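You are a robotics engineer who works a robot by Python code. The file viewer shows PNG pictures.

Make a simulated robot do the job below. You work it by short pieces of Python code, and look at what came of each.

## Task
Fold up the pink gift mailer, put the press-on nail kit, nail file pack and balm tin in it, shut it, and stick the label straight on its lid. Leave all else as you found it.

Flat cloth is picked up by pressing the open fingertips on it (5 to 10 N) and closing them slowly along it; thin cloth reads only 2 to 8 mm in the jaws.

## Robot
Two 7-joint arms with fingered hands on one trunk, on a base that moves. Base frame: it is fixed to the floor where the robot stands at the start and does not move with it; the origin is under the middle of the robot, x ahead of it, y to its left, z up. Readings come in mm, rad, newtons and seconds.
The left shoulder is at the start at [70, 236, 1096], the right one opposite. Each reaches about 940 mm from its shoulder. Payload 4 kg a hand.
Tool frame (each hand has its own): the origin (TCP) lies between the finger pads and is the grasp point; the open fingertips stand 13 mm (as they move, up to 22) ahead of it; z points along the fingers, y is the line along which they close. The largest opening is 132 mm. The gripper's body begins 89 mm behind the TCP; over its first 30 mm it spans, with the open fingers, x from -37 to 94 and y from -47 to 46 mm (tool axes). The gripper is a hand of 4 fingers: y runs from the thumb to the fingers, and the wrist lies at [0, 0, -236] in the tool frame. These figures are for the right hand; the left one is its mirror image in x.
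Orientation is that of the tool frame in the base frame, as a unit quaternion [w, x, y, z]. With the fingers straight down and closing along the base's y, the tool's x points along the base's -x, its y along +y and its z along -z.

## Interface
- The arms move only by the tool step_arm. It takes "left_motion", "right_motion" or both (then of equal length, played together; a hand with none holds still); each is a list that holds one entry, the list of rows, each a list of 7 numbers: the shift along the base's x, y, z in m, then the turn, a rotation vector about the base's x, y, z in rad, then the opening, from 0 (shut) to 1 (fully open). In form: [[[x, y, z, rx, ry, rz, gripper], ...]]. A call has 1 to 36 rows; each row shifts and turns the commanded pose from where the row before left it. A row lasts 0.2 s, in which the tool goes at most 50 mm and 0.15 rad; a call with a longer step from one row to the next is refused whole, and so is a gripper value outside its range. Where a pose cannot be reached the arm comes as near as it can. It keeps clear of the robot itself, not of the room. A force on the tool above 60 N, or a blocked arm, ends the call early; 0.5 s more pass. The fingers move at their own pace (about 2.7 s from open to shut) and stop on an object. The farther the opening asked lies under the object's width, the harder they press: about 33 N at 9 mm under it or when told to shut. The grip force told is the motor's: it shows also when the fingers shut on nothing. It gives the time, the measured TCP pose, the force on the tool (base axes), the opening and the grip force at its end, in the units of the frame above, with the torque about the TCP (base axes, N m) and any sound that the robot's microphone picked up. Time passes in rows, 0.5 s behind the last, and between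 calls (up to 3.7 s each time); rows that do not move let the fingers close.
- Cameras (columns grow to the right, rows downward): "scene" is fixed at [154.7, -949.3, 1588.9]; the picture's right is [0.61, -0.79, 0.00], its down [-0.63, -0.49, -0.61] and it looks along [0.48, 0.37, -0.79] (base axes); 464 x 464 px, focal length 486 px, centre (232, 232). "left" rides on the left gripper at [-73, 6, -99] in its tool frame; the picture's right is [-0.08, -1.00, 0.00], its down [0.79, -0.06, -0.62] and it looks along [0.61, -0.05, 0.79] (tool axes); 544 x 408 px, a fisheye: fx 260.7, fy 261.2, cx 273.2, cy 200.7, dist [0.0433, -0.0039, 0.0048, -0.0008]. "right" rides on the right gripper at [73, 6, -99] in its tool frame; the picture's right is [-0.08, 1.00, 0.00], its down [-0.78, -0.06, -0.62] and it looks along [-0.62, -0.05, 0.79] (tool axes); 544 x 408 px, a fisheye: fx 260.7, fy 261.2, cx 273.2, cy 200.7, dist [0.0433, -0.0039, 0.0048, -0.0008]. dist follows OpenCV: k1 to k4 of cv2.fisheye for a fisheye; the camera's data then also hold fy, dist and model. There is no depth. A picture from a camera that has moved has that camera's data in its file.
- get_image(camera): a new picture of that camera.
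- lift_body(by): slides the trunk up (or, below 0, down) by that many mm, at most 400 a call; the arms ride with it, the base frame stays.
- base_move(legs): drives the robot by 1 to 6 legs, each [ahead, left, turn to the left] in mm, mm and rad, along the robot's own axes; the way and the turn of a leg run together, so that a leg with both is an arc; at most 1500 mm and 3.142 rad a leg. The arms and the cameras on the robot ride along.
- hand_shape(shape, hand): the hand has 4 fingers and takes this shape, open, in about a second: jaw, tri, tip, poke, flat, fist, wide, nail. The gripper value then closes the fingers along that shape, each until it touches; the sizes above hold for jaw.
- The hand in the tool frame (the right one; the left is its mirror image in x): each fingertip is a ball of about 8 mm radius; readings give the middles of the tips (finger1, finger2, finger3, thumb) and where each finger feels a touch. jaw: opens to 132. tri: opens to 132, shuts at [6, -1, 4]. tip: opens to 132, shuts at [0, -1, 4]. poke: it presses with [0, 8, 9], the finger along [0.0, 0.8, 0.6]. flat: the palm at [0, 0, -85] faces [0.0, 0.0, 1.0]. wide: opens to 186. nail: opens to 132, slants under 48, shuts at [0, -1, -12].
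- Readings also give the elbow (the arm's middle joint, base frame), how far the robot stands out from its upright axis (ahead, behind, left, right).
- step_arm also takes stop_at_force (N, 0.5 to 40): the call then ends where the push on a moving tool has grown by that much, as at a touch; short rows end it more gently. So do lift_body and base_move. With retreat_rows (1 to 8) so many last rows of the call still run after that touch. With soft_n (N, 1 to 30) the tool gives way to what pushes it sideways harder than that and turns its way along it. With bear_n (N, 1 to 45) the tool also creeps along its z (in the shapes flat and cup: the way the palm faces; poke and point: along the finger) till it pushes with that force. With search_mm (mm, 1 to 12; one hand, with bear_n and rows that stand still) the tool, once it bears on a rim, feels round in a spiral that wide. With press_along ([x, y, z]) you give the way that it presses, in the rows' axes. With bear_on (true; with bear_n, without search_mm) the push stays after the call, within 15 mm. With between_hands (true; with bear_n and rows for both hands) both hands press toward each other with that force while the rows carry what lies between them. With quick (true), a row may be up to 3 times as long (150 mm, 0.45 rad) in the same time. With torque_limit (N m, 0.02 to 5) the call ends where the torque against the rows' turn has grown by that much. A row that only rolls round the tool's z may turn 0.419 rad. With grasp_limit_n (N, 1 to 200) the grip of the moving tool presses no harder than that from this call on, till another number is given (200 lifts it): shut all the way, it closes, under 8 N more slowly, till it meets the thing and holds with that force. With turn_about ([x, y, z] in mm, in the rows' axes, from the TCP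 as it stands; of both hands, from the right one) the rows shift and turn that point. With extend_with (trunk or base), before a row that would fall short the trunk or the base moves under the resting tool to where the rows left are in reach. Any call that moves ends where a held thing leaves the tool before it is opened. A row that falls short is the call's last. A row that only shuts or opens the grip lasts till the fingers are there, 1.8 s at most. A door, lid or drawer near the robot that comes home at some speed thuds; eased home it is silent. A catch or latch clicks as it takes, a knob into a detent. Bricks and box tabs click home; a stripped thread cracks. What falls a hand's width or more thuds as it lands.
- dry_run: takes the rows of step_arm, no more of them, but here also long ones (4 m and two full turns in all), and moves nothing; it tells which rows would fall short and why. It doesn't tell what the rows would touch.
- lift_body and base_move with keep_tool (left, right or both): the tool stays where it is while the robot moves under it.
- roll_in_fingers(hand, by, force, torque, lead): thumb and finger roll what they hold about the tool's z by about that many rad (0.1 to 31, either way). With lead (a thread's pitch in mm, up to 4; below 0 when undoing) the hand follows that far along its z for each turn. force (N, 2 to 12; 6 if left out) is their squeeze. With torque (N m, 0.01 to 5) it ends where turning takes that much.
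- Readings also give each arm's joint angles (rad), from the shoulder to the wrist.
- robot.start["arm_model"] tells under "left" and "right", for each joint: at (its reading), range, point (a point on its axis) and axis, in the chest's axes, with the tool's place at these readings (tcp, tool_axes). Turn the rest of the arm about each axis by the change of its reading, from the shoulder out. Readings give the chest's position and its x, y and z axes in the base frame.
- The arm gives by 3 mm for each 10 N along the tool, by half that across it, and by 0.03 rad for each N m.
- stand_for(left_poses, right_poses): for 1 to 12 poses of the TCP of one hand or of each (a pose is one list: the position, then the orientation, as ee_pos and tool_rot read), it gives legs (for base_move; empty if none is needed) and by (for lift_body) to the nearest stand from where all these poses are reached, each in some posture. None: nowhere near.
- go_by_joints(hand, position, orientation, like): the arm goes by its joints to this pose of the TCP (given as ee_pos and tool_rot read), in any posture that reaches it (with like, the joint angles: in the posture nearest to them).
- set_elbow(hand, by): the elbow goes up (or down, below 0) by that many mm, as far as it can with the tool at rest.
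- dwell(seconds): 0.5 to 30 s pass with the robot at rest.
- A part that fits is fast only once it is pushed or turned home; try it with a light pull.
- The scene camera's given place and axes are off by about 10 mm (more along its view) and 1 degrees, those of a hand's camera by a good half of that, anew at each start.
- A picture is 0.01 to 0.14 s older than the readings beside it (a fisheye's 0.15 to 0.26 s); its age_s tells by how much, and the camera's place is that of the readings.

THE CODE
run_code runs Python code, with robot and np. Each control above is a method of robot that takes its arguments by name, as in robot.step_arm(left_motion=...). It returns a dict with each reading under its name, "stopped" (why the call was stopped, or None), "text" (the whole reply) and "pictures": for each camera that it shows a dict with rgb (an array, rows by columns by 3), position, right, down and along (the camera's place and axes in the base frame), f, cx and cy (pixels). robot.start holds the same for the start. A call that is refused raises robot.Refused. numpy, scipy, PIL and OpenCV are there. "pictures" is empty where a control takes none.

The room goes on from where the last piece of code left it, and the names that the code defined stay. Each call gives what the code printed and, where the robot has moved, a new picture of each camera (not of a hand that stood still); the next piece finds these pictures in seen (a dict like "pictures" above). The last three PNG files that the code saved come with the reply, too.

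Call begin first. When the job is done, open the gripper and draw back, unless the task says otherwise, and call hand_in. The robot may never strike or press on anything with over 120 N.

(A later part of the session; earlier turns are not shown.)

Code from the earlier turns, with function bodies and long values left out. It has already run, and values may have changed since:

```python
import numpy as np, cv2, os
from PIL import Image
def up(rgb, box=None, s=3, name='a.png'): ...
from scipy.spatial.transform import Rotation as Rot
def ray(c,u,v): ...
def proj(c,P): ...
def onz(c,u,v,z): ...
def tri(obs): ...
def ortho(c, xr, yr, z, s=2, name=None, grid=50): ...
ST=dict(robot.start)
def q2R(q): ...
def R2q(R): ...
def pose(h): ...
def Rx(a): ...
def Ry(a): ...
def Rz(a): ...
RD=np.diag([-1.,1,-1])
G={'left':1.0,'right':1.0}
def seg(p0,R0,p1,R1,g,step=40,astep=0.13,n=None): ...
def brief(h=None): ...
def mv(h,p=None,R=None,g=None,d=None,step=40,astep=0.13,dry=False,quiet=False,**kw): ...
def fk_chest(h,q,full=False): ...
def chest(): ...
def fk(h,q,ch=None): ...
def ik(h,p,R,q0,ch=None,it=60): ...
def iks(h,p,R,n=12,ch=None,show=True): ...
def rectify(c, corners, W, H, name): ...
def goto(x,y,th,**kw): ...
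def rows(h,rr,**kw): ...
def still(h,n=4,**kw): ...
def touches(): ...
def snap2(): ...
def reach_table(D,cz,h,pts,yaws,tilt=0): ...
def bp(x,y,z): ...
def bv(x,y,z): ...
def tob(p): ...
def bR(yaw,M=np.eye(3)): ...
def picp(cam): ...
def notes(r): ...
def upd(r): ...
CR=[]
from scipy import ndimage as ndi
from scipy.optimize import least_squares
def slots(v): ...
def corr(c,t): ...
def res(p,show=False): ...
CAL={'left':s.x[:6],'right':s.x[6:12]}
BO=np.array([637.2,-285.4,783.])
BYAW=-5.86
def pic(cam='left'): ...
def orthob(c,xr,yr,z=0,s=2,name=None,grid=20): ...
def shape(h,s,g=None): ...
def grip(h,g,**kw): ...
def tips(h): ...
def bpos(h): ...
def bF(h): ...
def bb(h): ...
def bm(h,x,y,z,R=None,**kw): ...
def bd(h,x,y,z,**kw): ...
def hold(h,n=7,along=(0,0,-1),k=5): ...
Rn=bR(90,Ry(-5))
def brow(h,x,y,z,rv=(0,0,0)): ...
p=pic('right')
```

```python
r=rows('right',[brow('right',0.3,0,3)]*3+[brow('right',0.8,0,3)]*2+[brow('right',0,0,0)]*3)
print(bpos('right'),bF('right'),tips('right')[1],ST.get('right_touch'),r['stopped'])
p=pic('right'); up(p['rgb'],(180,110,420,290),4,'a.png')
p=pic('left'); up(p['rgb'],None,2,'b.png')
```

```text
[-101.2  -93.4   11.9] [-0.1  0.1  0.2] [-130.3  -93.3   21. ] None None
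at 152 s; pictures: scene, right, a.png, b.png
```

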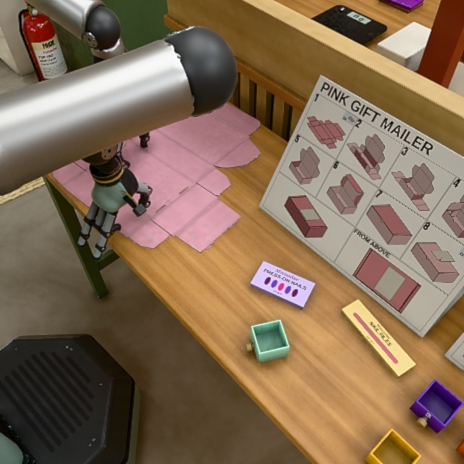

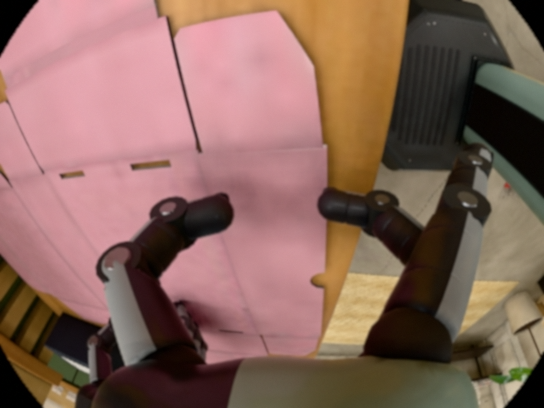

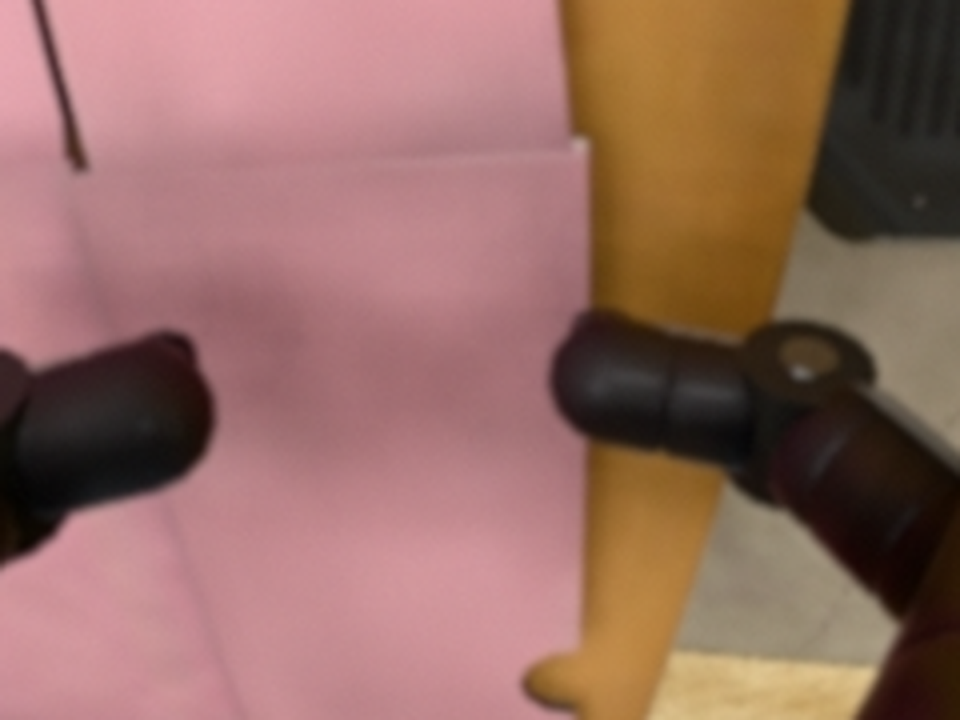

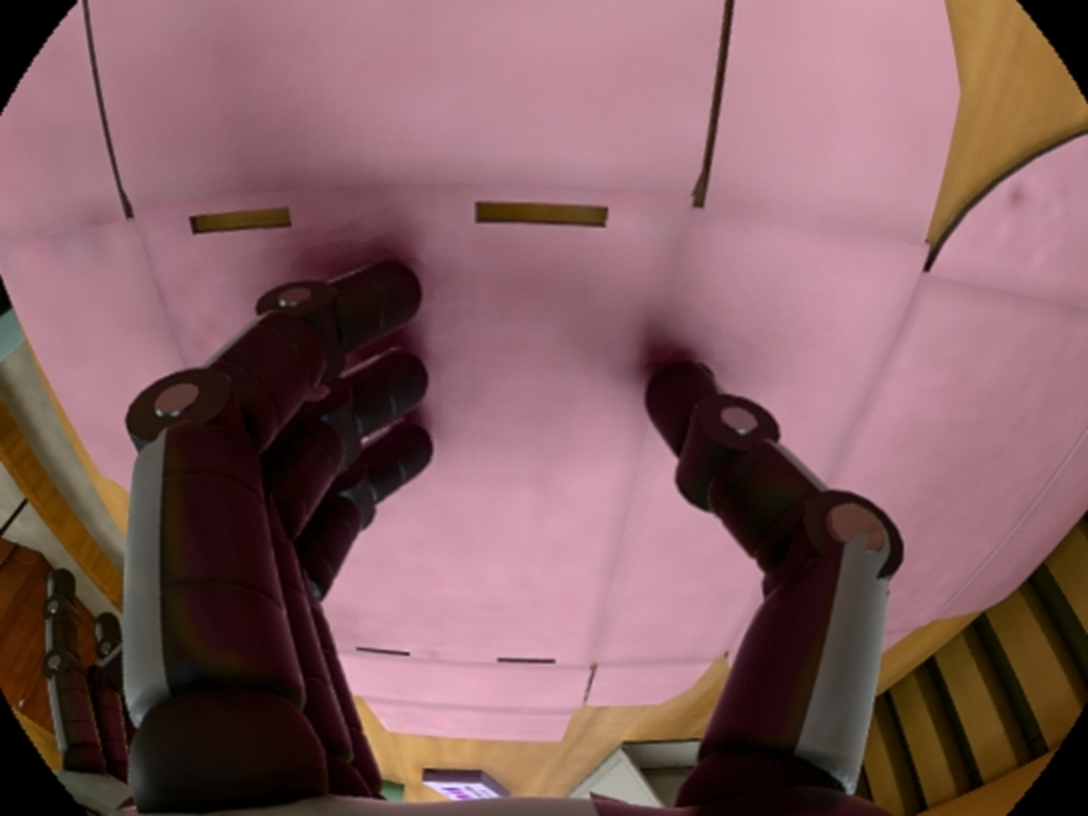

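```python
def hinge(p,ax,ang):
    R=Rot.from_rotvec(np.array(ax,float)*np.radians(ang)).as_matrix(); T=np.eye(4); T[:3,:3]=R; T[:3,3]=np.array(p)-R@np.array(p); return T
ANG=dict(F=0,B=0,lid=0,tuck=0,eFL=0,eFR=0,eBL=0,eBR=0,sL=0,sR=0,tL=0,tR=0,iL=0,iR=0,dL=0,dR=0)
def model(**kw):
    A=dict(ANG); A.update(kw); P={}; I=np.eye(4)
    def add(n,T,pts): P[n]=(np.array([[x,y,0,1] for x,y in pts],float)@T.T)[:,:3]
    rect=lambda x0,x1,y0,y1:[(x0,y0),(x1,y0),(x1,y1),(x0,y1)]
    add('base',I,rect(-68.5,68.5,-113.5,113.5))
    TF=hinge([-68.5,0,0],[0,1,0],A['F']); add('F',TF,[(-68.5,-110.5),(-137,-110.5),(-137,-11),(-127,0),(-137,11),(-137,110.5),(-68.5,110.5)])
    TB=hinge([68.5,0,0],[0,-1,0],A['B']); add('B',TB,rect(68.5,137.5,-110.5,110.5))
    TL=TB@hinge([137.5,0,0],[0,-1,0],A['lid']); add('lid',TL,rect(137.5,272,-102,102))
    add('tuck',TL@hinge([272,0,0],[0,-1,0],A['tuck']),[(272,-97.5),(315,-97.5),(328,-92),(333,-80),(333,80),(328,92),(315,97.5),(272,97.5)])
    for s,n in ((1,'L'),(-1,'R')):
        ear=[(72,110.5),(72,171),(76,175),(119,175),(132,150),(135,110.5)]
        add('eF'+n,TF@hinge([0,s*110.5,0],[s,0,0],A['eF'+n]),[(-x,s*y) for x,y in ear])
        add('eB'+n,TB@hinge([0,s*110.5,0],[s,0,0],A['eB'+n]),[(x,s*y) for x,y in ear])
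        add('d'+n,TL@hinge([0,s*102,0],[s,0,0],A['d'+n]),[(x,s*y) for x,y in [(139,102),(145,121),(165,141),(197,161),(244,161),(264,102)]])
        T1=hinge([0,s*113.5,0],[s,0,0],A['s'+n]); add('s'+n,T1,rect(-70,70,s*113.5,s*182))
        T2=T1@hinge([0,s*182,0],[s,0,0],A['t'+n]); add('t'+n,T2,rect(-66,66,s*182,s*188.5))
        T3=T2@hinge([0,s*188.5,0],[s,0,0],A['i'+n]); add('i'+n,T3,[(-65.5,s*188.5),(65.5,s*188.5),(63,s*253.5),(-63,s*253.5)])
        for k,sx in enumerate((1,-1)): add('slot%d'%k+n,I,rect(sx*22,sx*51,s*105,s*109))
    return P
def b2w(P): return BO+np.asarray(P,float)@Rz(BYAW).T
def overlay(c,s=2,box=None,only=None,**kw):
    im=cv2.resize(c['rgb'],None,fx=s,fy=s,interpolation=cv2.INTER_CUBIC); ov=im.copy()
    for n,P in model(**kw).items():
        if only and n not in only: continue
        Q=np.vstack([np.linspace(P[i],P[(i+1)%len(P)],10) for i in range(len(P))])
        uv=(proj(c,b2w(Q))+0.5)*s-0.5
        if np.abs(uv).max()<1e4: cv2.polylines(ov,[np.int32(uv*16)],True,(0,255,0),1,cv2.LINE_AA,4)
    im=cv2.addWeighted(im,0.35,ov,0.65,0)
    if box: im=im[int(box[1]*s):int(box[3]*s),int(box[0]*s):int(box[2]*s)]
    return im
def save(im,n='a.png'): Image.fromarray(im).save(n)
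def fitbox(obs,apply=True):
    # obs: (camera, u, v, box point)
    global BO,BYAW
    def f(p): return np.concatenate([proj(c,np.array([p[0],p[1],783.])+Rz(p[2])@np.array(P,float))-[u,v] for c,u,v,P in obs])
    s=least_squares(f,[BO[0],BO[1],BYAW]); print('box',s.x.round(2),'res',f(s.x).round(1))
    if apply: BO=np.array([s.x[0],s.x[1],783.]); BYAW=s.x[2]
pl=pic('left'); pr=pic('right')
fitbox([(pl,240/2,221/2,(-36.4,106.8,0)),(pl,541/2,214/2,(36.4,106.8,0)),(pl,383/2,651/2,(-36.4,-106.8,0)),(pl,526/2,661/2,(36.4,-106.8,0)),(pr,150,165,(-36.4,-106.8,0)),(pr,72,174,(36.4,-106.8,0))])
save(np.vstack([overlay(pl,1.6),overlay(pr,1.6)]))
```

```text
box [ 644.33 -285.96   -4.03] res [-1.6 -0.5  0.8  0.8 -1.6 -0.3 -1.2 -0.3 -1.1  0.6 -2.2  0.5]
at 152 s; pictures: a.png
```

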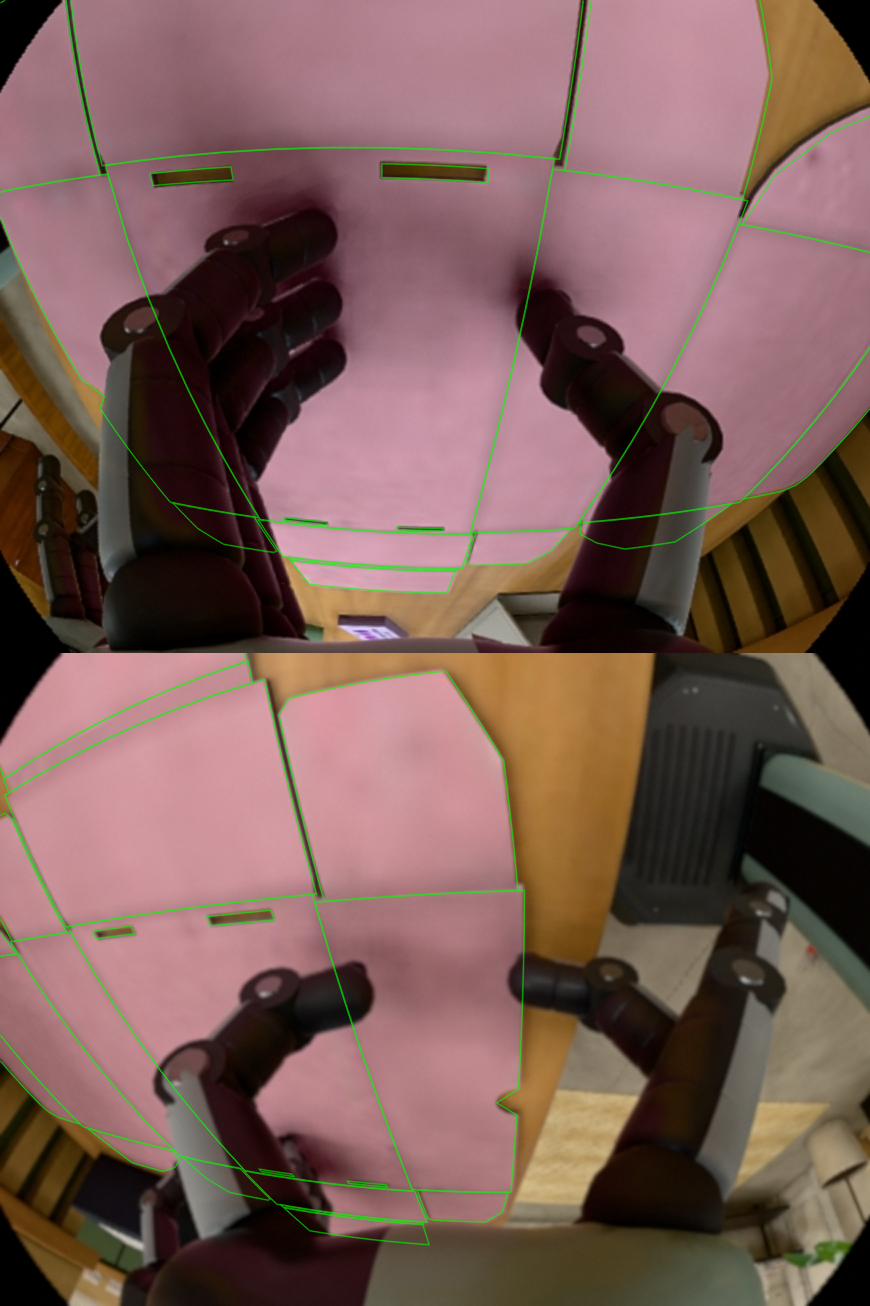

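```python
bd('right',0,0,50)
shape('right','jaw',0.4)
bm('right',0,-150,60,bR(90))
pr=pic('right')
orthob(pr,(-200,100),(-330,0),-1.7,3,'a.png')
orthob(corr(CR[2],CAL['right']),(-200,100),(-200,200),-1.7,2.5,'b.png');
```

```text
right box [-111.7  -89.9   61.9] F [ 0.3 -0.3  0.9] w 38.3 gf 0.0 | stop: 
right box [   0.7 -149.7   59.7] F [-0.6  0.5  0.2] w 52.9 gf 0.2 | stop:
at 157 s; pictures: scene, right, a.png, b.png
```

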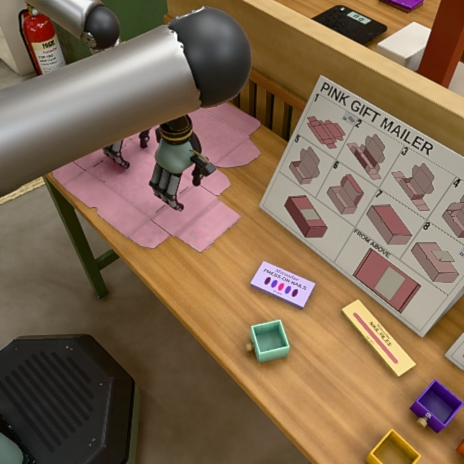

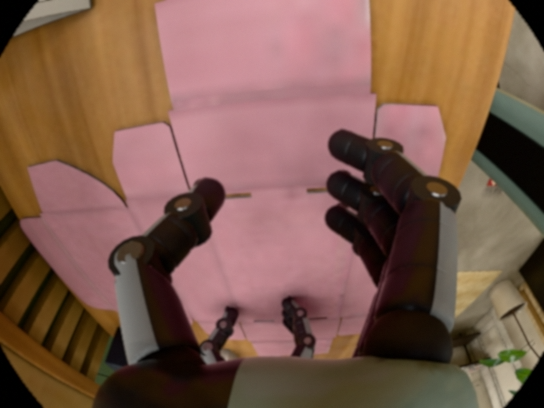

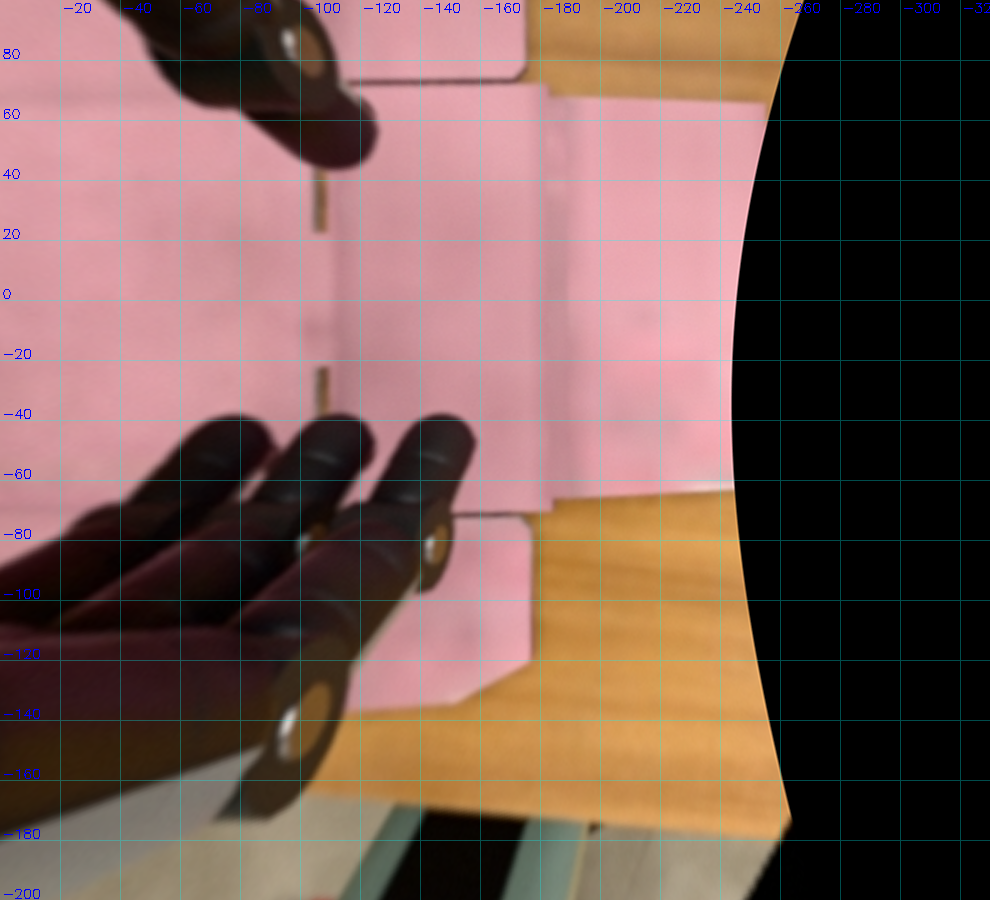

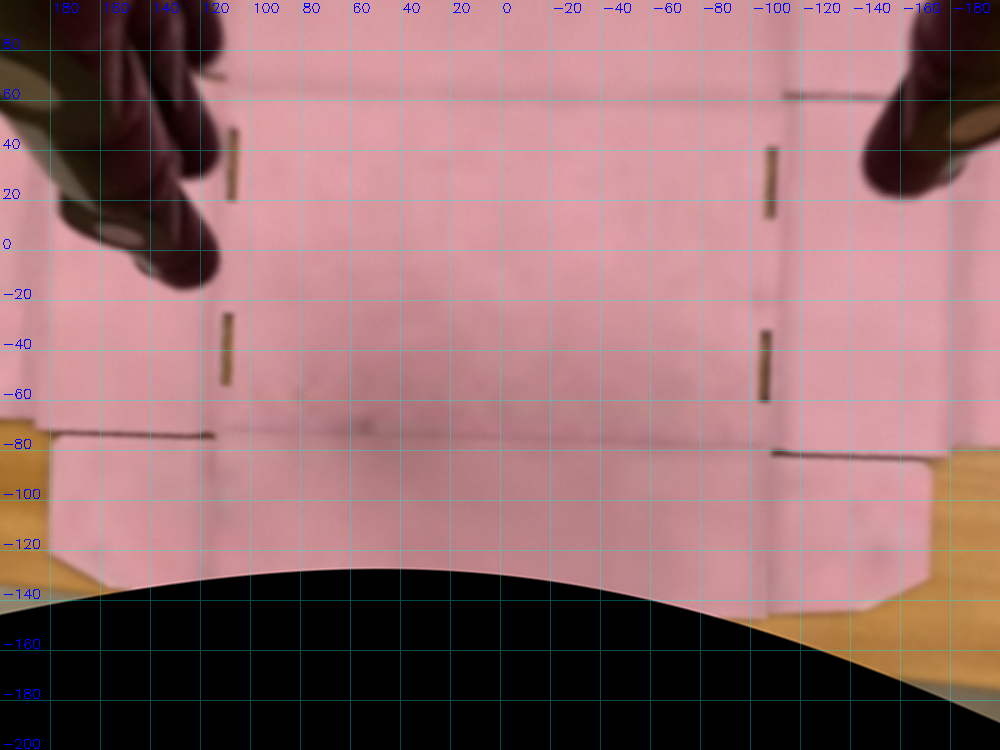

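```python
TE=bp(-154.2,0,-1.7); TYAW=-9.7
def edge_dist(): return (Rz(TYAW).T@(BO-TE))[0]
bd('right',0,0,-55,step=5,stop_at_force=3)
hold('right',6); bb('left')
def drag(dvec,dyaw,n=12,bear=6):
    global BO,BYAW
    M={}
    for h in('left','right'):
        p,_=pose(h); rr=[]; prev=p
        for i in range(1,n+1):
            q=BO+Rz(dyaw*i/n)@(p-BO)+np.asarray(dvec)*i/n
            rr.append([*map(float,(q-prev)/1000),0,0,float(np.radians(dyaw)/n),float(G[h])]); prev=q
        M[h+'_motion']=[rr]
    r=upd(robot.step_arm(**M,**({'bear_n':bear} if bear else {})))
    BO=BO+np.asarray(dvec); BYAW+=dyaw
    bb('left'); bb('right')
drag(Rz(TYAW)@np.array([-56,0,0]),TYAW-BYAW,n=14)
pl=pic('left'); pr=pic('right'); save(np.hstack([overlay(pl,1.5),overlay(pr,1.5)]))
```

```text
right box [   0.6 -150.    15.6] F [ 0.  -0.4  0.3] w 53.0 gf 0.1 | stop: stopped in row 11 (right hand): the force on the tool changed by as mu
right box [   0.5 -150.1   15.3] F [-0.6 -1.1  5.6] w 53.1 gf 0.1 | stop: 
left box [36.1 66.7 14.4] F [-1.   0.4  6.7] w 52.9 gf 0.1 | stop: 
left box [36.3 67.6 13.5] F [ 0.5 -0.3  5.9] w 53.5 gf 0.0 | stop: 
right box [   2.7 -149.4   14.5] F [ 2.7 -0.4  7.4] w 52.1 gf 0.0 | stop:
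at 165 s; pictures: scene, right, left, a.png
```

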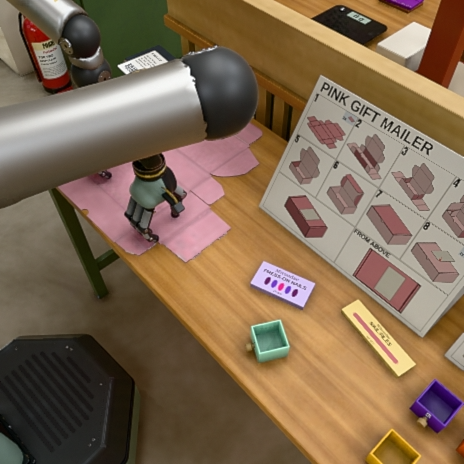

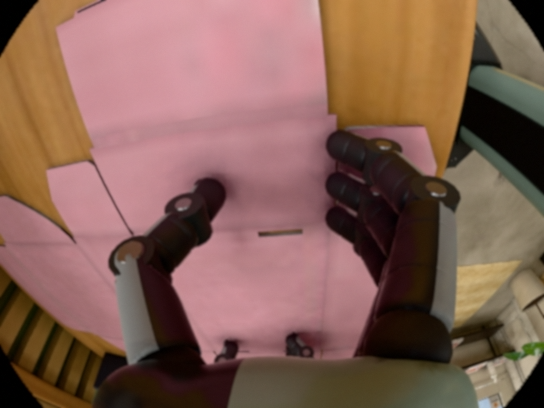

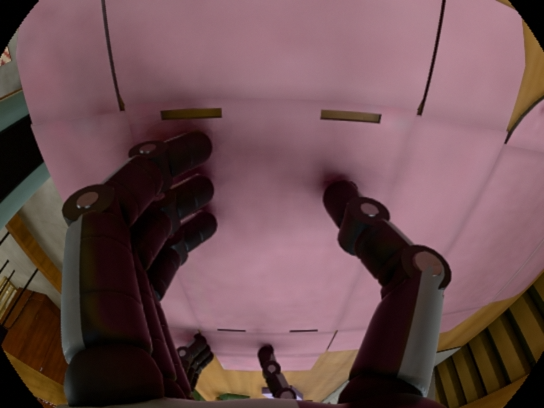

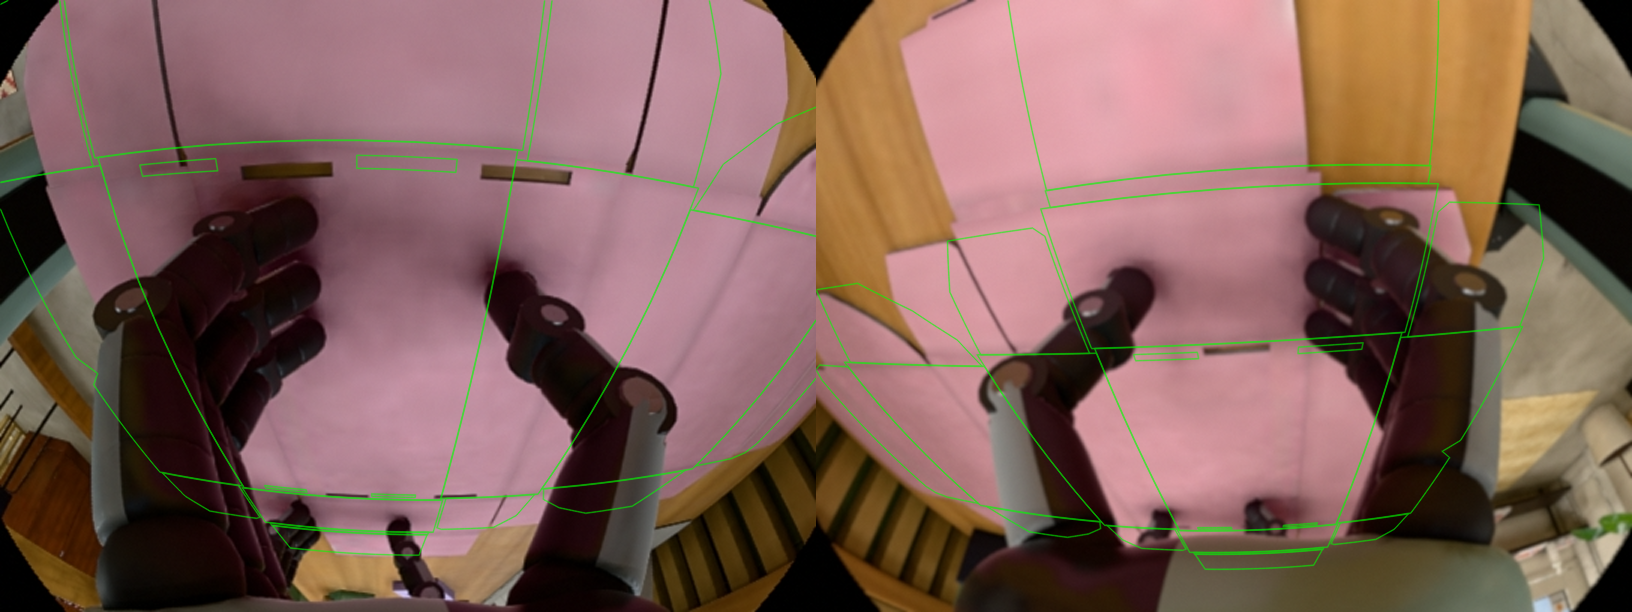

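```python
def both(dl=None,dr=None,n=None,gl=None,gr=None,**kw):
    if gl is not None: G['left']=gl
    if gr is not None: G['right']=gr
    dl=np.array(dl if dl is not None else [0,0,0.]); dr=np.array(dr if dr is not None else [0,0,0.])
    n=n or max(1,int(np.ceil(max(np.linalg.norm(dl),np.linalg.norm(dr))/30)))
    r=upd(robot.step_arm(left_motion=[[brow('left',*(dl/n))]*n],right_motion=[[brow('right',*(dr/n))]*n],**kw)); bb('left'); bb('right'); return r
fitbox([(pl,191,114,(-36.4,106.8,0)),(pl,351,117,(36.4,106.8,0)),(pl,232,330,(-36.4,-106.8,0)),(pl,304,331,(36.4,-106.8,0)),(pr,280,233,(-36.4,-106.8,0))])
print(edge_dist())
both([0,0,40],[0,0,40]); both(gl=1.0,gr=1.0)
bm('left',40,80,25,bR(90)); bm('right',40,-80,25,bR(90))
for h in('left','right'):
    bd(h,0,0,-20,step=4,stop_at_force=3); hold(h,6); print(touches())
```

```text
box [ 627.58 -285.1    -8.36] res [-0.8 -0.   0.9  0.1 -1.  -0.2 -0.7 -0.4 -1.1 -0.4]
136.79626674782014
left box [-2.1 69.9 53. ] F [ 0.5 -0.7 -0.1] w 52.8 gf 0.1 | stop: 
right box [ -41.8 -148.3   51.7] F [-0.6 -0.5 -0.1] w 52.5 gf 0.0 | stop: 
left box [-2.9 70.7 52.2] F [-0.2 -0.  -0.2] w 131.2 gf 0.0 | stop: 
right box [ -42.2 -148.4   51.6] F [-0.  -0.   0.1] w 131.8 gf 0.1 | stop: 
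left box [41.6 81.  23.5] F [0.6 0.4 0.3] w 131.6 gf 0.1 | stop: 
right box [ 42.3 -79.6  27.4] F [ 0.7 -0.1 -0.4] w 131.8 gf 0.1 | stop: 
left box [40.  79.6 12.2] F [-0.2  0.5  2.2] w 131.5 gf 0.1 | stop: stopped in row 5 (left hand): the force on the tool changed by as much
left box [39.9 80.  11.4] F [-0.5  0.6  4.8] w 131.5 gf 0.1 | stop: 
{'left_touch': [[-22.5, 74.9, 12.9], [-0.3, 73.7, 12.4], [22.9, 73.3, 11.9], [0.0, -76.1, 12.8]]}
right box [ 40.4 -80.5  13.2] F [0.7 0.5 2. ] w 131.8 gf 0.1 | stop: stopped in row 5 (right hand): the force on the tool changed by as muc
right box [ 42.8 -81.2  12.6] F [-0.4  0.   4.2] w 130.8 gf 0.0 | stop: 
{'left_touch': [[-23.0, 74.1, 12.5], [-0.1, 74.0, 11.4], [22.4, 74.3, 12.5], [0.2, -74.3, 12.0]], 'right_touch': [[23.1, 74.9, 11.7], [1.0, 74.8, 11.6], [-23.0, 75.3, 12.5], [-0.8, -76.4, 11.4]]}
at 176 s; pictures: scene, right, left
```

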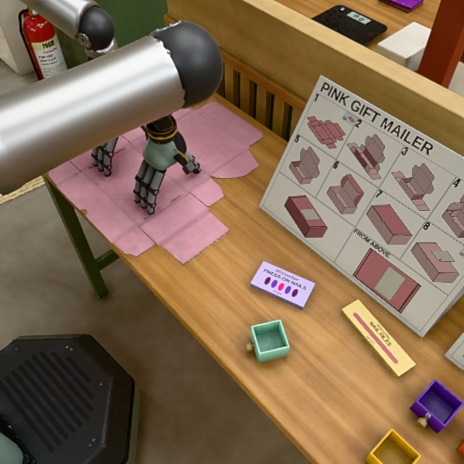

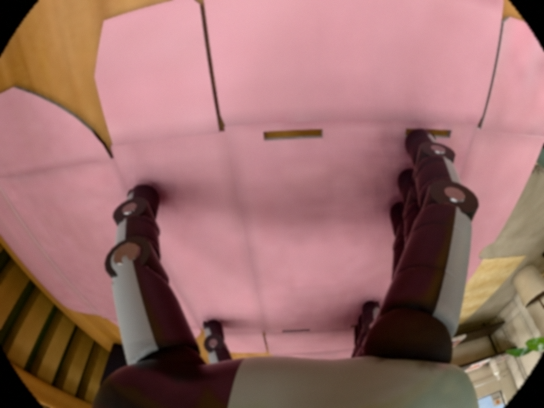

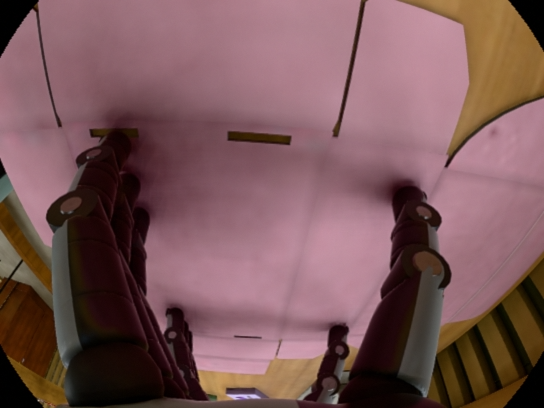

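```python
drag(Rz(TYAW)@np.array([88-edge_dist(),0,0]),TYAW-BYAW,n=14,bear=5)
pl=pic('left'); pr=pic('right'); save(np.hstack([overlay(pl,1.5),overlay(pr,1.5)]))
```

```text
left box [42.2 79.4 12.6] F [ 2.3 -0.4  4.7] w 130.8 gf 0.1 | stop: 
right box [ 42.5 -79.9  13. ] F [ 1.3 -0.2  6.3] w 131.6 gf 0.1 | stop:
at 179 s; pictures: scene, right, left, a.png
```

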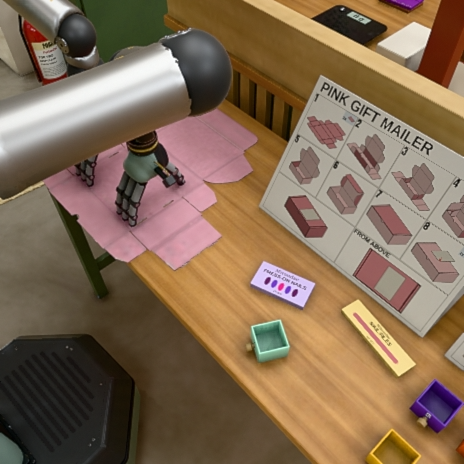

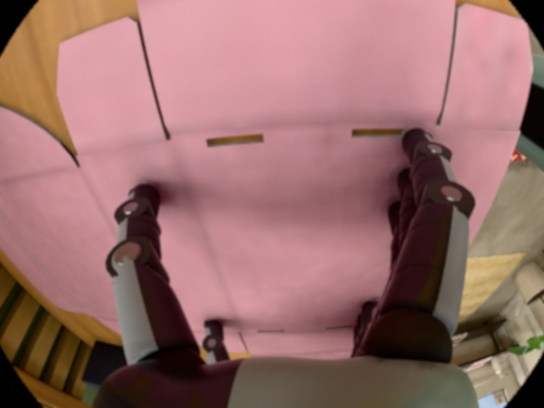

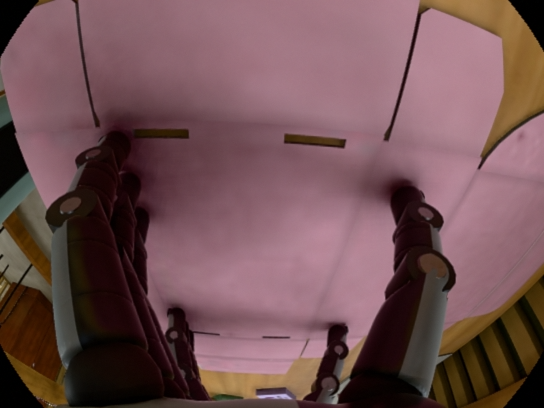

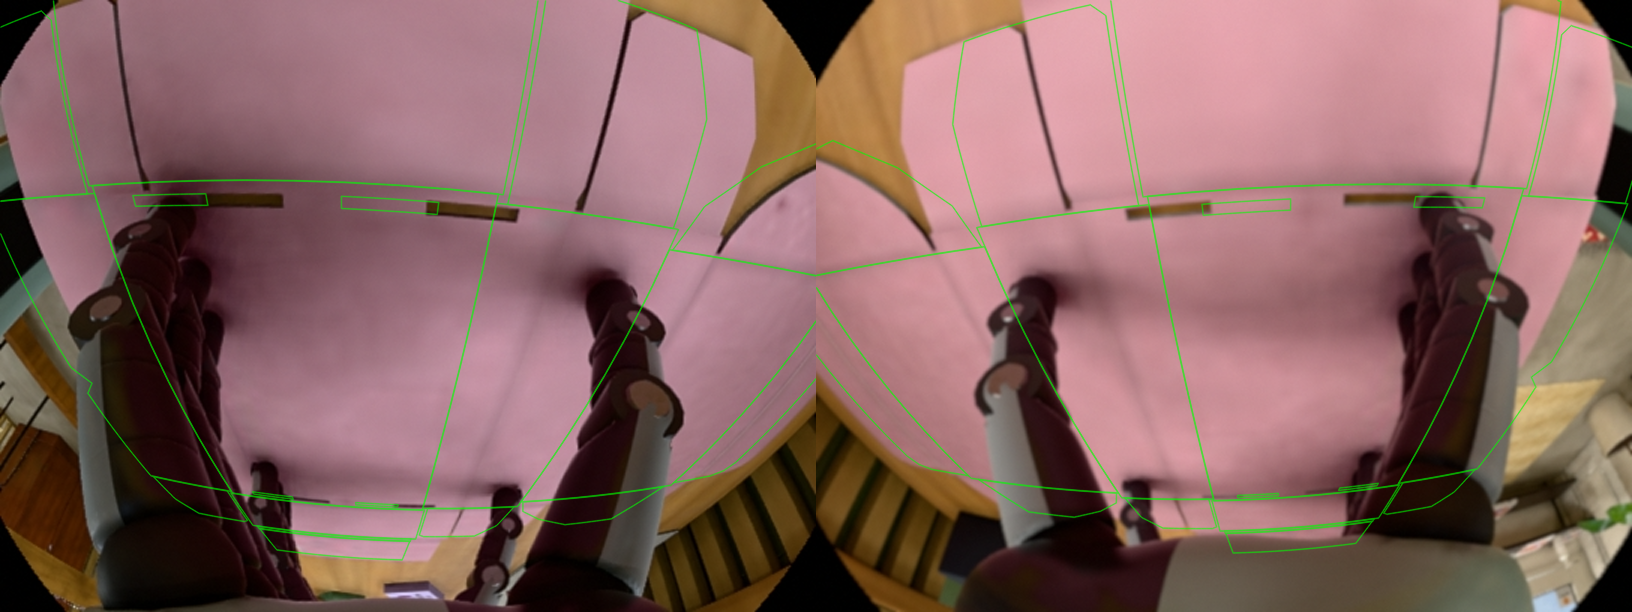

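```python
fitbox([(pl,161.5,134,(-36.4,106.8,0)),(pl,315,141,(36.4,106.8,0)),(pl,276,337,(36.4,-106.8,0)),(pr,235,140,(36.4,-106.8,0)),(pr,377,132,(-36.4,-106.8,0))])
print(edge_dist())
both([0,0,12],[0,0,12])
both(np.array([60,80,22])-bpos('left'),np.array([60,-80,22])-bpos('right'))
for h in('left','right'):
    bd(h,0,0,-20,step=4,stop_at_force=3); hold(h,5)
B0=(BO.copy(),BYAW)
drag(Rz(TYAW)@np.array([2*(88-edge_dist()),0,0]),2*(TYAW-BYAW),n=14,bear=5)
BO=(BO+B0[0])/2; BYAW=(BYAW+B0[1])/2
pl=pic('left'); pr=pic('right'); save(np.hstack([overlay(pl,1.5),overlay(pr,1.5)]))
```

```text
box [ 605.16 -281.96   -9.66] res [-1.7  0.4  1.2  1.4  0.   0.2 -1.1  0.5  0.9  1.3]
114.16386882544829
left box [13.7 81.5 22.9] F [-1.2 -0.3 -1.1] w 131.0 gf 0.1 | stop: 
right box [ 15.6 -80.   22.6] F [ 1.  -0.2  0. ] w 131.7 gf 0.0 | stop: 
left box [60.4 81.  21.7] F [ 0.6  0.2 -0.4] w 131.0 gf 0.0 | stop: 
right box [ 59.8 -81.6  19.7] F [-0.   0.2 -0.4] w 131.5 gf 0.1 | stop: 
left box [60.4 77.9 11.7] F [-0.3 -0.1  2.3] w 132.1 gf 0.0 | stop: stopped in row 4 (left hand): the force on the tool changed by as much
left box [60.5 78.5 10.9] F [-0.3 -0.2  3.8] w 131.8 gf 0.0 | stop: 
right box [ 59.1 -80.5  12.6] F [0.2 0.4 1.7] w 130.6 gf 0.0 | stop: stopped in row 4 (right hand): the force on the tool changed by as muc
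right box [ 58.3 -81.7  13. ] F [-0.7  0.3  4.2] w 131.9 gf 0.0 | stop: 
left box [59.5 78.7 12. ] F [1.1 0.4 3.9] w 131.5 gf 0.1 | stop: 
right box [ 60.7 -81.4  11.5] F [2.8 0.2 7.3] w 131.5 gf 0.1 | stop:
at 190 s; pictures: scene, right, left, a.png
```

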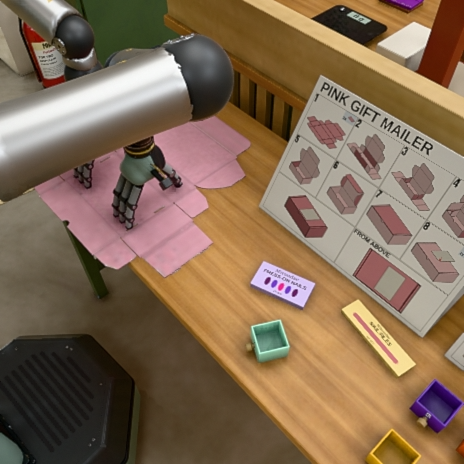

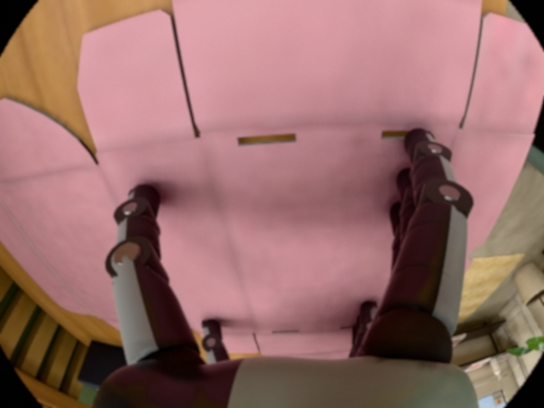

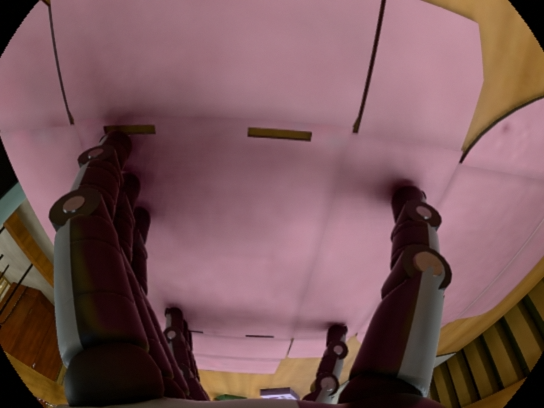

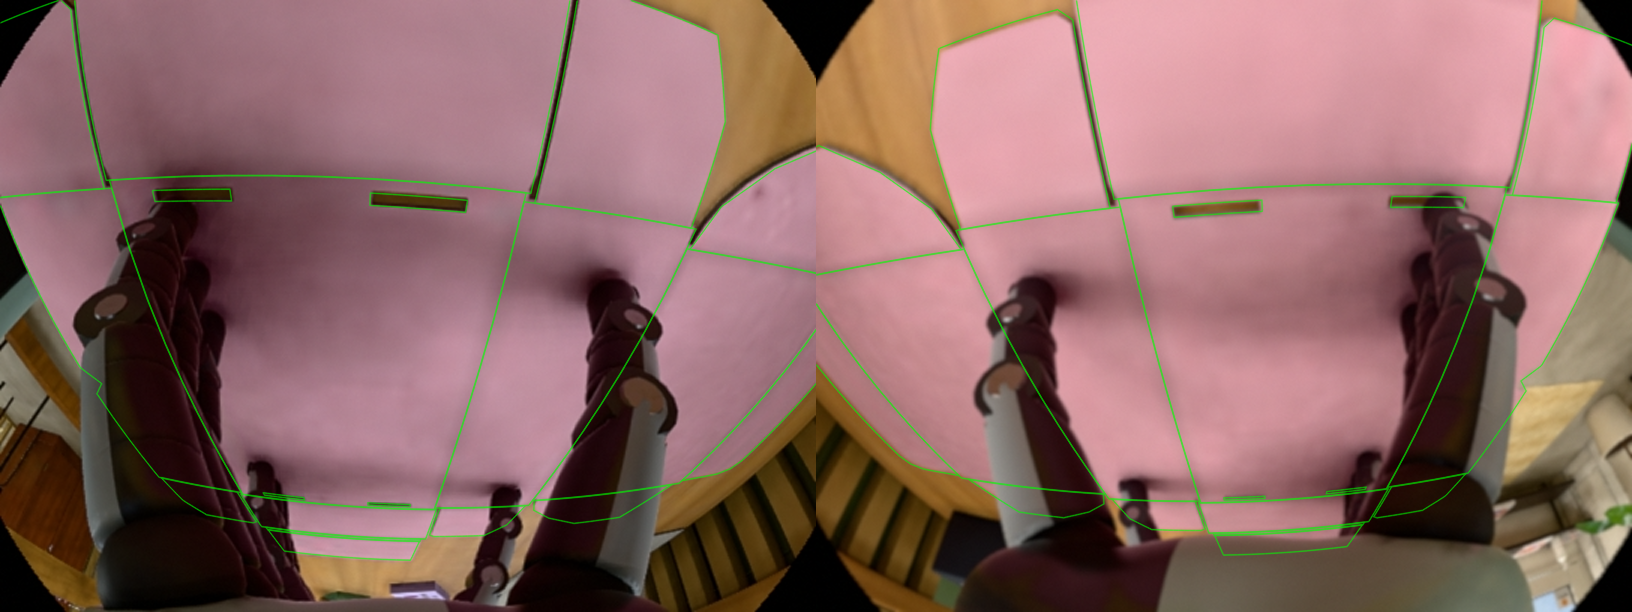

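```python
def findslots(c,rad=18):
    s=2; im=orthob(c,(-80,80),(-135,135),0,s,grid=0).astype(float)
    b=im[...,2]; bg=ndi.median_filter(b,21); d=(bg-b)/np.maximum(bg,1)
    lab,n=ndi.label((d>0.17)&(bg>50)); out=[]
    for i in range(1,n+1):
        r,cc=np.nonzero(lab==i)
        if len(r)<120: continue
        h=(r.max()-r.min())/s; w=(cc.max()-cc.min())/s
        if not(25<h<32 and w<10): continue
        x=80-r.mean()/s; y=135-cc.mean()/s
        for sx in(1,-1):
            for sy in(1,-1):
                if np.hypot(x-36.4*sx,y-106.8*sy)<rad: out.append((c,*proj(c,bp(x,y,0)),(36.4*sx,106.8*sy,0)))
    return out
def autofit(cs,moved_base=False,rad=18):
    global TE,TYAW
    o=sum([findslots(c,rad) for c in cs],[]); print('slots',[x[3][:2] for x in o])
    if len(o)<2: return False
    B,Y=BO.copy(),BYAW; fitbox(o)
    if moved_base: TE=BO+Rz(BYAW-Y)@(TE-B); TYAW+=BYAW-Y
    print('edge dist',round(edge_dist(),1)); return True
both([30,20,90],[30,-20,90])
autofit([pic('left'),pic('right')])
goto(67,-190,np.radians(-9.7))
bm('left',0,100,120,bR(90)); bm('right',0,-100,120,bR(90))
autofit([pic('left'),pic('right')],True)
Rt=bR(180,Ry(-50))
print(Rt.round(2)); iks('right',bp(-140,-25,-30),Rt); iks('right',bp(-20,-25,30),Rt); print(ST['right_joint angles']);
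```

```text
left box [ 64.6 100.6  99.7] F [-0.2 -0.2  0.5] w 131.5 gf 0.1 | stop: 
right box [  63.1 -104.6  100.4] F [ 0.5  0.2 -0.3] w 131.6 gf 0.0 | stop: 
slots [(36.4, 106.8), (36.4, -106.8), (-36.4, 106.8), (-36.4, -106.8), (36.4, -106.8), (-36.4, -106.8)]
box [ 580.35 -279.15   -9.69] res [-0.5 -0.1  0.2 -1.6  0.5 -0.2  0.1 -1.7  0.4 -1.  -0.6 -0.6]
edge dist 89.2
base [66.5, -189.8, -0.171] None
left box [ -1.   99.3 122.1] F [ 1.2  0.3 -0.9] w 131.5 gf 0.1 | stop: 
right box [ 1.000e-01 -1.004e+02  1.204e+02] F [0.7 0.3 0.7] w 131.6 gf 0.1 | stop: 
slots [(36.4, 106.8), (36.4, -106.8), (-36.4, 106.8), (-36.4, -106.8), (36.4, -106.8), (-36.4, -106.8)]
box [ 580.85 -278.55   -9.48] res [-0.1 -0.2  1.1 -0.7  0.2 -0.   0.8 -0.7  0.6 -0.4  0.7 -0.6]
edge dist 89.2
[[ 0.63 -0.16  0.76]
 [-0.11 -0.99 -0.13]
 [ 0.77 -0.   -0.64]]
   [-0.43  0.07 -0.91  2.01  1.04 -0.52  1.26] margin 0.43 elbow [ -28. -408.  920.]
   [ 1.06  0.3  -2.22  2.06 -0.22 -1.71 -2.31] margin 0.29 elbow [ 368. -554. 1062.]
   [ 0.88  0.36 -1.95  2.04 -0.79 -1.75 -2.01] margin 0.26 elbow [ 330. -564. 1021.]
   [ 0.93  0.43 -1.6   1.98 -0.98 -1.52 -2.14] margin 0.49 elbow [ 337. -589. 1047.]
   [-0.11 -0.03 -0.82  1.97  1.11 -0.81  1.11] margin 0.35 elbow [  86. -393.  898.]
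   [ 1.05  0.37 -2.14  1.96  1.13 -1.52  2.53] margin 0.33 elbow [ 358. -576. 1065.]
   [ 1.06  0.43 -2.07  2.    0.79 -1.51  2.81] margin 0.19 elbow [ 351. -594. 1070.]
[1.815, 0.401, -1.998, 1.745, -1.206, 0.168, -0.244]
at 195 s; pictures: scene, right, left
```

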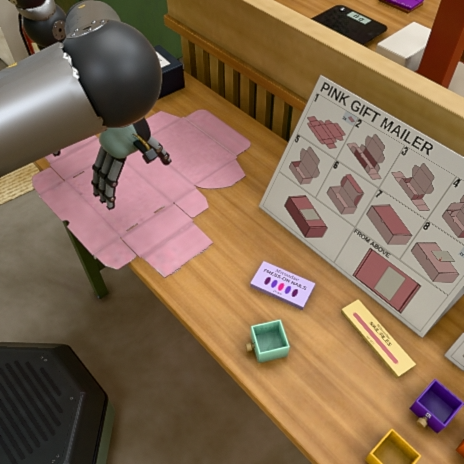

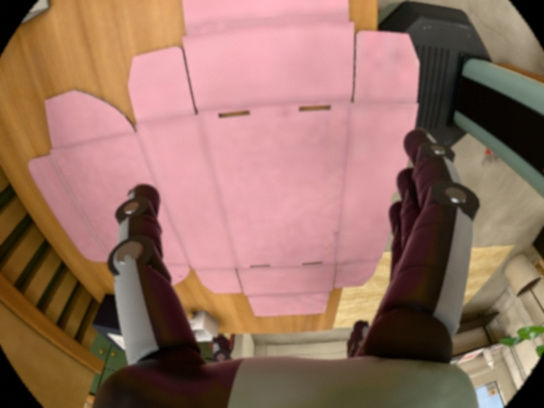

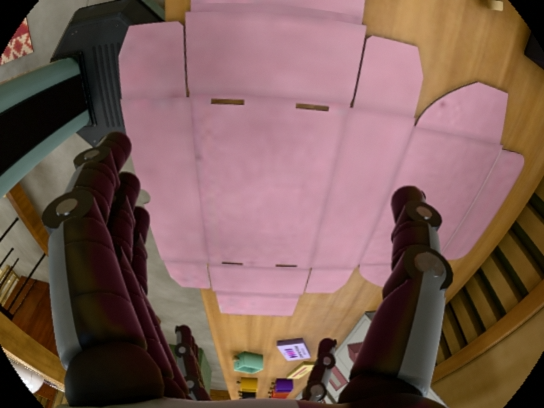

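```python
def pathrows(h,W,step=40,astep=0.13):
    p,R=pose(h); rr=[]
    for w in W:
        if len(w)>2 and w[2] is not None: G[h]=w[2]
        rr+=seg(p,R,w[0],w[1],G[h],step,astep); p,R=np.asarray(w[0],float),w[1]
    return rr
def path(h,W,step=40,astep=0.13,dry=False,**kw):
    g=G[h]; rr=pathrows(h,W,step,astep)
    if dry:
        G[h]=g; print(robot.dry_run(**{h+'_motion':[rr[:36]]})['text'][:600], len(rr)); return
    for i in range(0,len(rr),36):
        r=rows(h,rr[i:i+36],**kw)
        if r['stopped'] or 'out of reach' in r['text']: break
    bb(h); return r
def tipto(h,k,Pb,R):
    # TCP pose that puts fingertip k at box point Pb
    return (bp(*Pb)-R@np.array(ST[h+'_fingertips'][k]),R)
bm('right',-60,-130,130,bR(120))
bm('left',90,70,25,bR(90)); bd('left',0,0,-20,step=4,stop_at_force=3); hold('left',7)
Rt=bR(180,Ry(-50))
path('right',[(bp(-150,-60,90),Rt),(bp(-200,-15,30),Rt),(bp(-200,-15,-60),Rt)])
path('right',[(bp(-130,-15,-60),Rt)],step=15,stop_at_force=4); print(tips('right'),ST['right_joint angles'])
```

```text
right box [ -60.7 -129.9  132. ] F [-0.7 -0.8  0.5] w 131.6 gf 0.0 | stop: 
left box [89.5 71.9 23.1] F [-0.2 -0.5  0.2] w 131.5 gf 0.1 | stop: 
left box [90.3 70.2 12.1] F [1.3 0.3 1.9] w 131.6 gf 0.1 | stop: stopped in row 5 (left hand): the force on the tool changed by as much
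left box [89.6 69.5 11.7] F [ 0.5 -0.6  5. ] w 131.4 gf 0.0 | stop: 
  ! right hand out of reach, approached as far as the arm can: row 10 (row 10: joint 2, 5 at its end (1 is at the shoulder); short by 11.0 mm and 0.122 rad)
right box [-131.4  -74.4   98.5] F [ 0.2 -0.6 -1.5] w 131.6 gf 0.1 | stop: 
  ! right hand out of reach, approached as far as the arm can: row 1 (row 1: the arm would meet the robot's body; short by 11.0 mm and 0.017 rad)
right box [-132.   -72.1   94.3] F [0.4 0.7 0.1] w 131.6 gf 0.1 | stop: 
[[-125.8 -149.4  100.3]
 [-142.7 -145.3   84.8]
 [-159.9 -139.8   70.2]
 [-114.6    1.7   96.6]] [1.876, -0.393, -2.344, 2.393, -1.473, -0.627, -0.044]
at 205 s; pictures: scene, right, left
```

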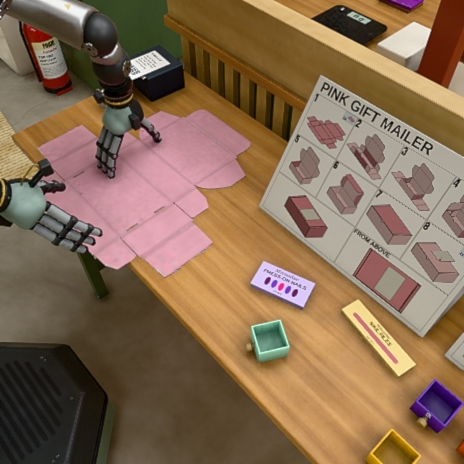

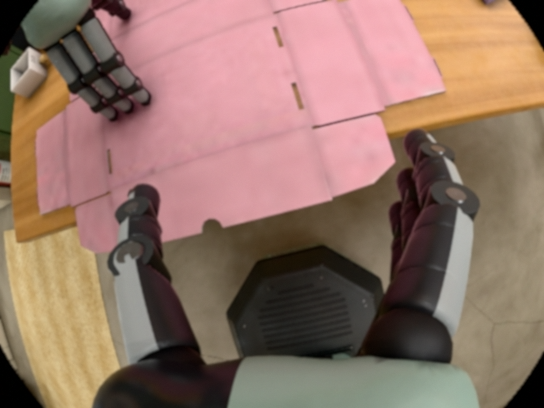

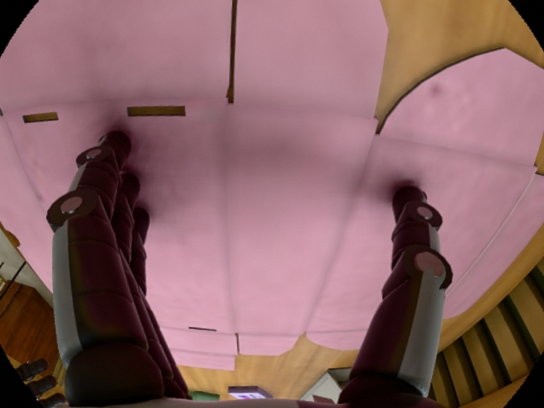

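```python
class Short(Exception): pass
STRICT=True
def upd(r):
    for k in [k for k in ST if 'touch' in k or 'mean' in k]: ST.pop(k)
    for k,v in r.items():
        if k!='pictures': ST[k]=v
    notes(r)
    if STRICT and 'out of reach' in r['text']: raise Short('fell short')
    return r
print(ST['right_elbow'])
r=upd(robot.set_elbow(hand='right',by=-200)); print(ST['right_elbow'],ST['right_joint angles']); bb('right')
path('right',[(bp(-160,-70,50),Rt),(bp(-200,-30,10),Rt),(bp(-200,-15,-60),Rt),(bp(-130,-15,-60),Rt)],dry=True)
```

```text
[423.6, -328.7, 1318.4]
  ! right hand out of reach, approached as far as the arm can: row 1
Traceback (most recent call last):
  File "code36", line 12, in <module>
    r=upd(robot.set_elbow(hand='right',by=-200)); print(ST['right_elbow'],ST['right_joint angles']); bb('right')
  File "code36", line 9, in upd
    if STRICT and 'out of reach' in r['text']: raise Short('fell short')
                                               ^^^^^^^^^^^^^^^^^^^^^^^^^
Short: fell short
at 205 s; pictures: scene
```

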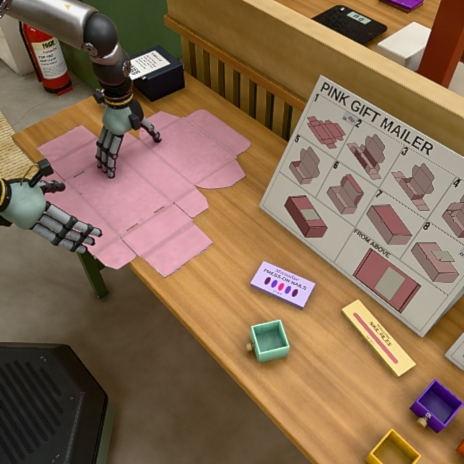

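```python
def tR(az,tilt,yaw=180):
    # hand tilted by tilt from straight down toward azimuth az (box frame); yaw is its roll before tilting toward +x
    return Rz(BYAW)@Rz(az)@Ry(-tilt)@Rz(yaw)@RD
def dry(h,W):
    p,R=pose(h); rr=[]
    for w in W:
        rr+=seg(p,R,w[0],w[1],G[h],100,0.4); p,R=np.asarray(w[0],float),w[1]
    t=robot.dry_run(**{h+'_motion':[rr[:36]]})['text']; print(len(rr),'|',' / '.join(l[:260] for l in t.split('\n') if 'fingertips' not in l)); return t.startswith('every row')
for az,t in [(0,50),(20,50),(35,50),(50,50),(35,40)]:
    R_=tR(az,t); print(az,t)
    dry('right',[(bp(-130,-70,60),tR(max(az,25),35)),(bp(-210,-50,20),tR(max(az,25),35)),(bp(-210,-30,-60),R_),(bp(-130,-15,-60),R_),(bp(-130,-15,0),R_),(bp(-90,-15,40),R_),(bp(-40,-15,30),R_)])
```

```text
0 50
9 | right hand would fall short: row 3, 4, 5, 6, 7, 8, 9 (row 3: the arm would meet the robot's body; short by 10.0 mm and 0.0 rad; another posture of the arm reaches the last pose; with extend_with the robot looks for a place from which the rows are in reach)
20 50
8 | right hand would fall short: row 3, 4, 5 (row 3: the arm would meet the robot's body; short by 10.0 mm and 0.0 rad; another posture of the arm reaches the last pose; with extend_with the robot looks for a place from which the rows are in reach)
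35 50
9 | right hand would fall short: row 5, 6, 7, 8, 9 (row 5: joint 3, 7 at its end (1 is at the shoulder); short by 81.0 mm and 0.262 rad; another posture of the arm reaches the last pose; with extend_with the robot looks for a place from which the rows are in reach
50 50
9 | right hand would fall short: row 4, 5, 6, 7, 8, 9 (row 4: joint 3, 7 at its end (1 is at the shoulder); short by 35.0 mm and 0.017 rad; another posture of the arm reaches the last pose; with extend_with the robot looks for a place from which the rows are in re
35 40
9 | right hand would fall short: row 5, 6 (row 5: joint 3, 7 at its end (1 is at the shoulder); short by 73.0 mm and 0.07 rad; another posture of the arm reaches the last pose; with extend_with the robot looks for a place from which the rows are in reach)
at 205 s; pictures: scene
```

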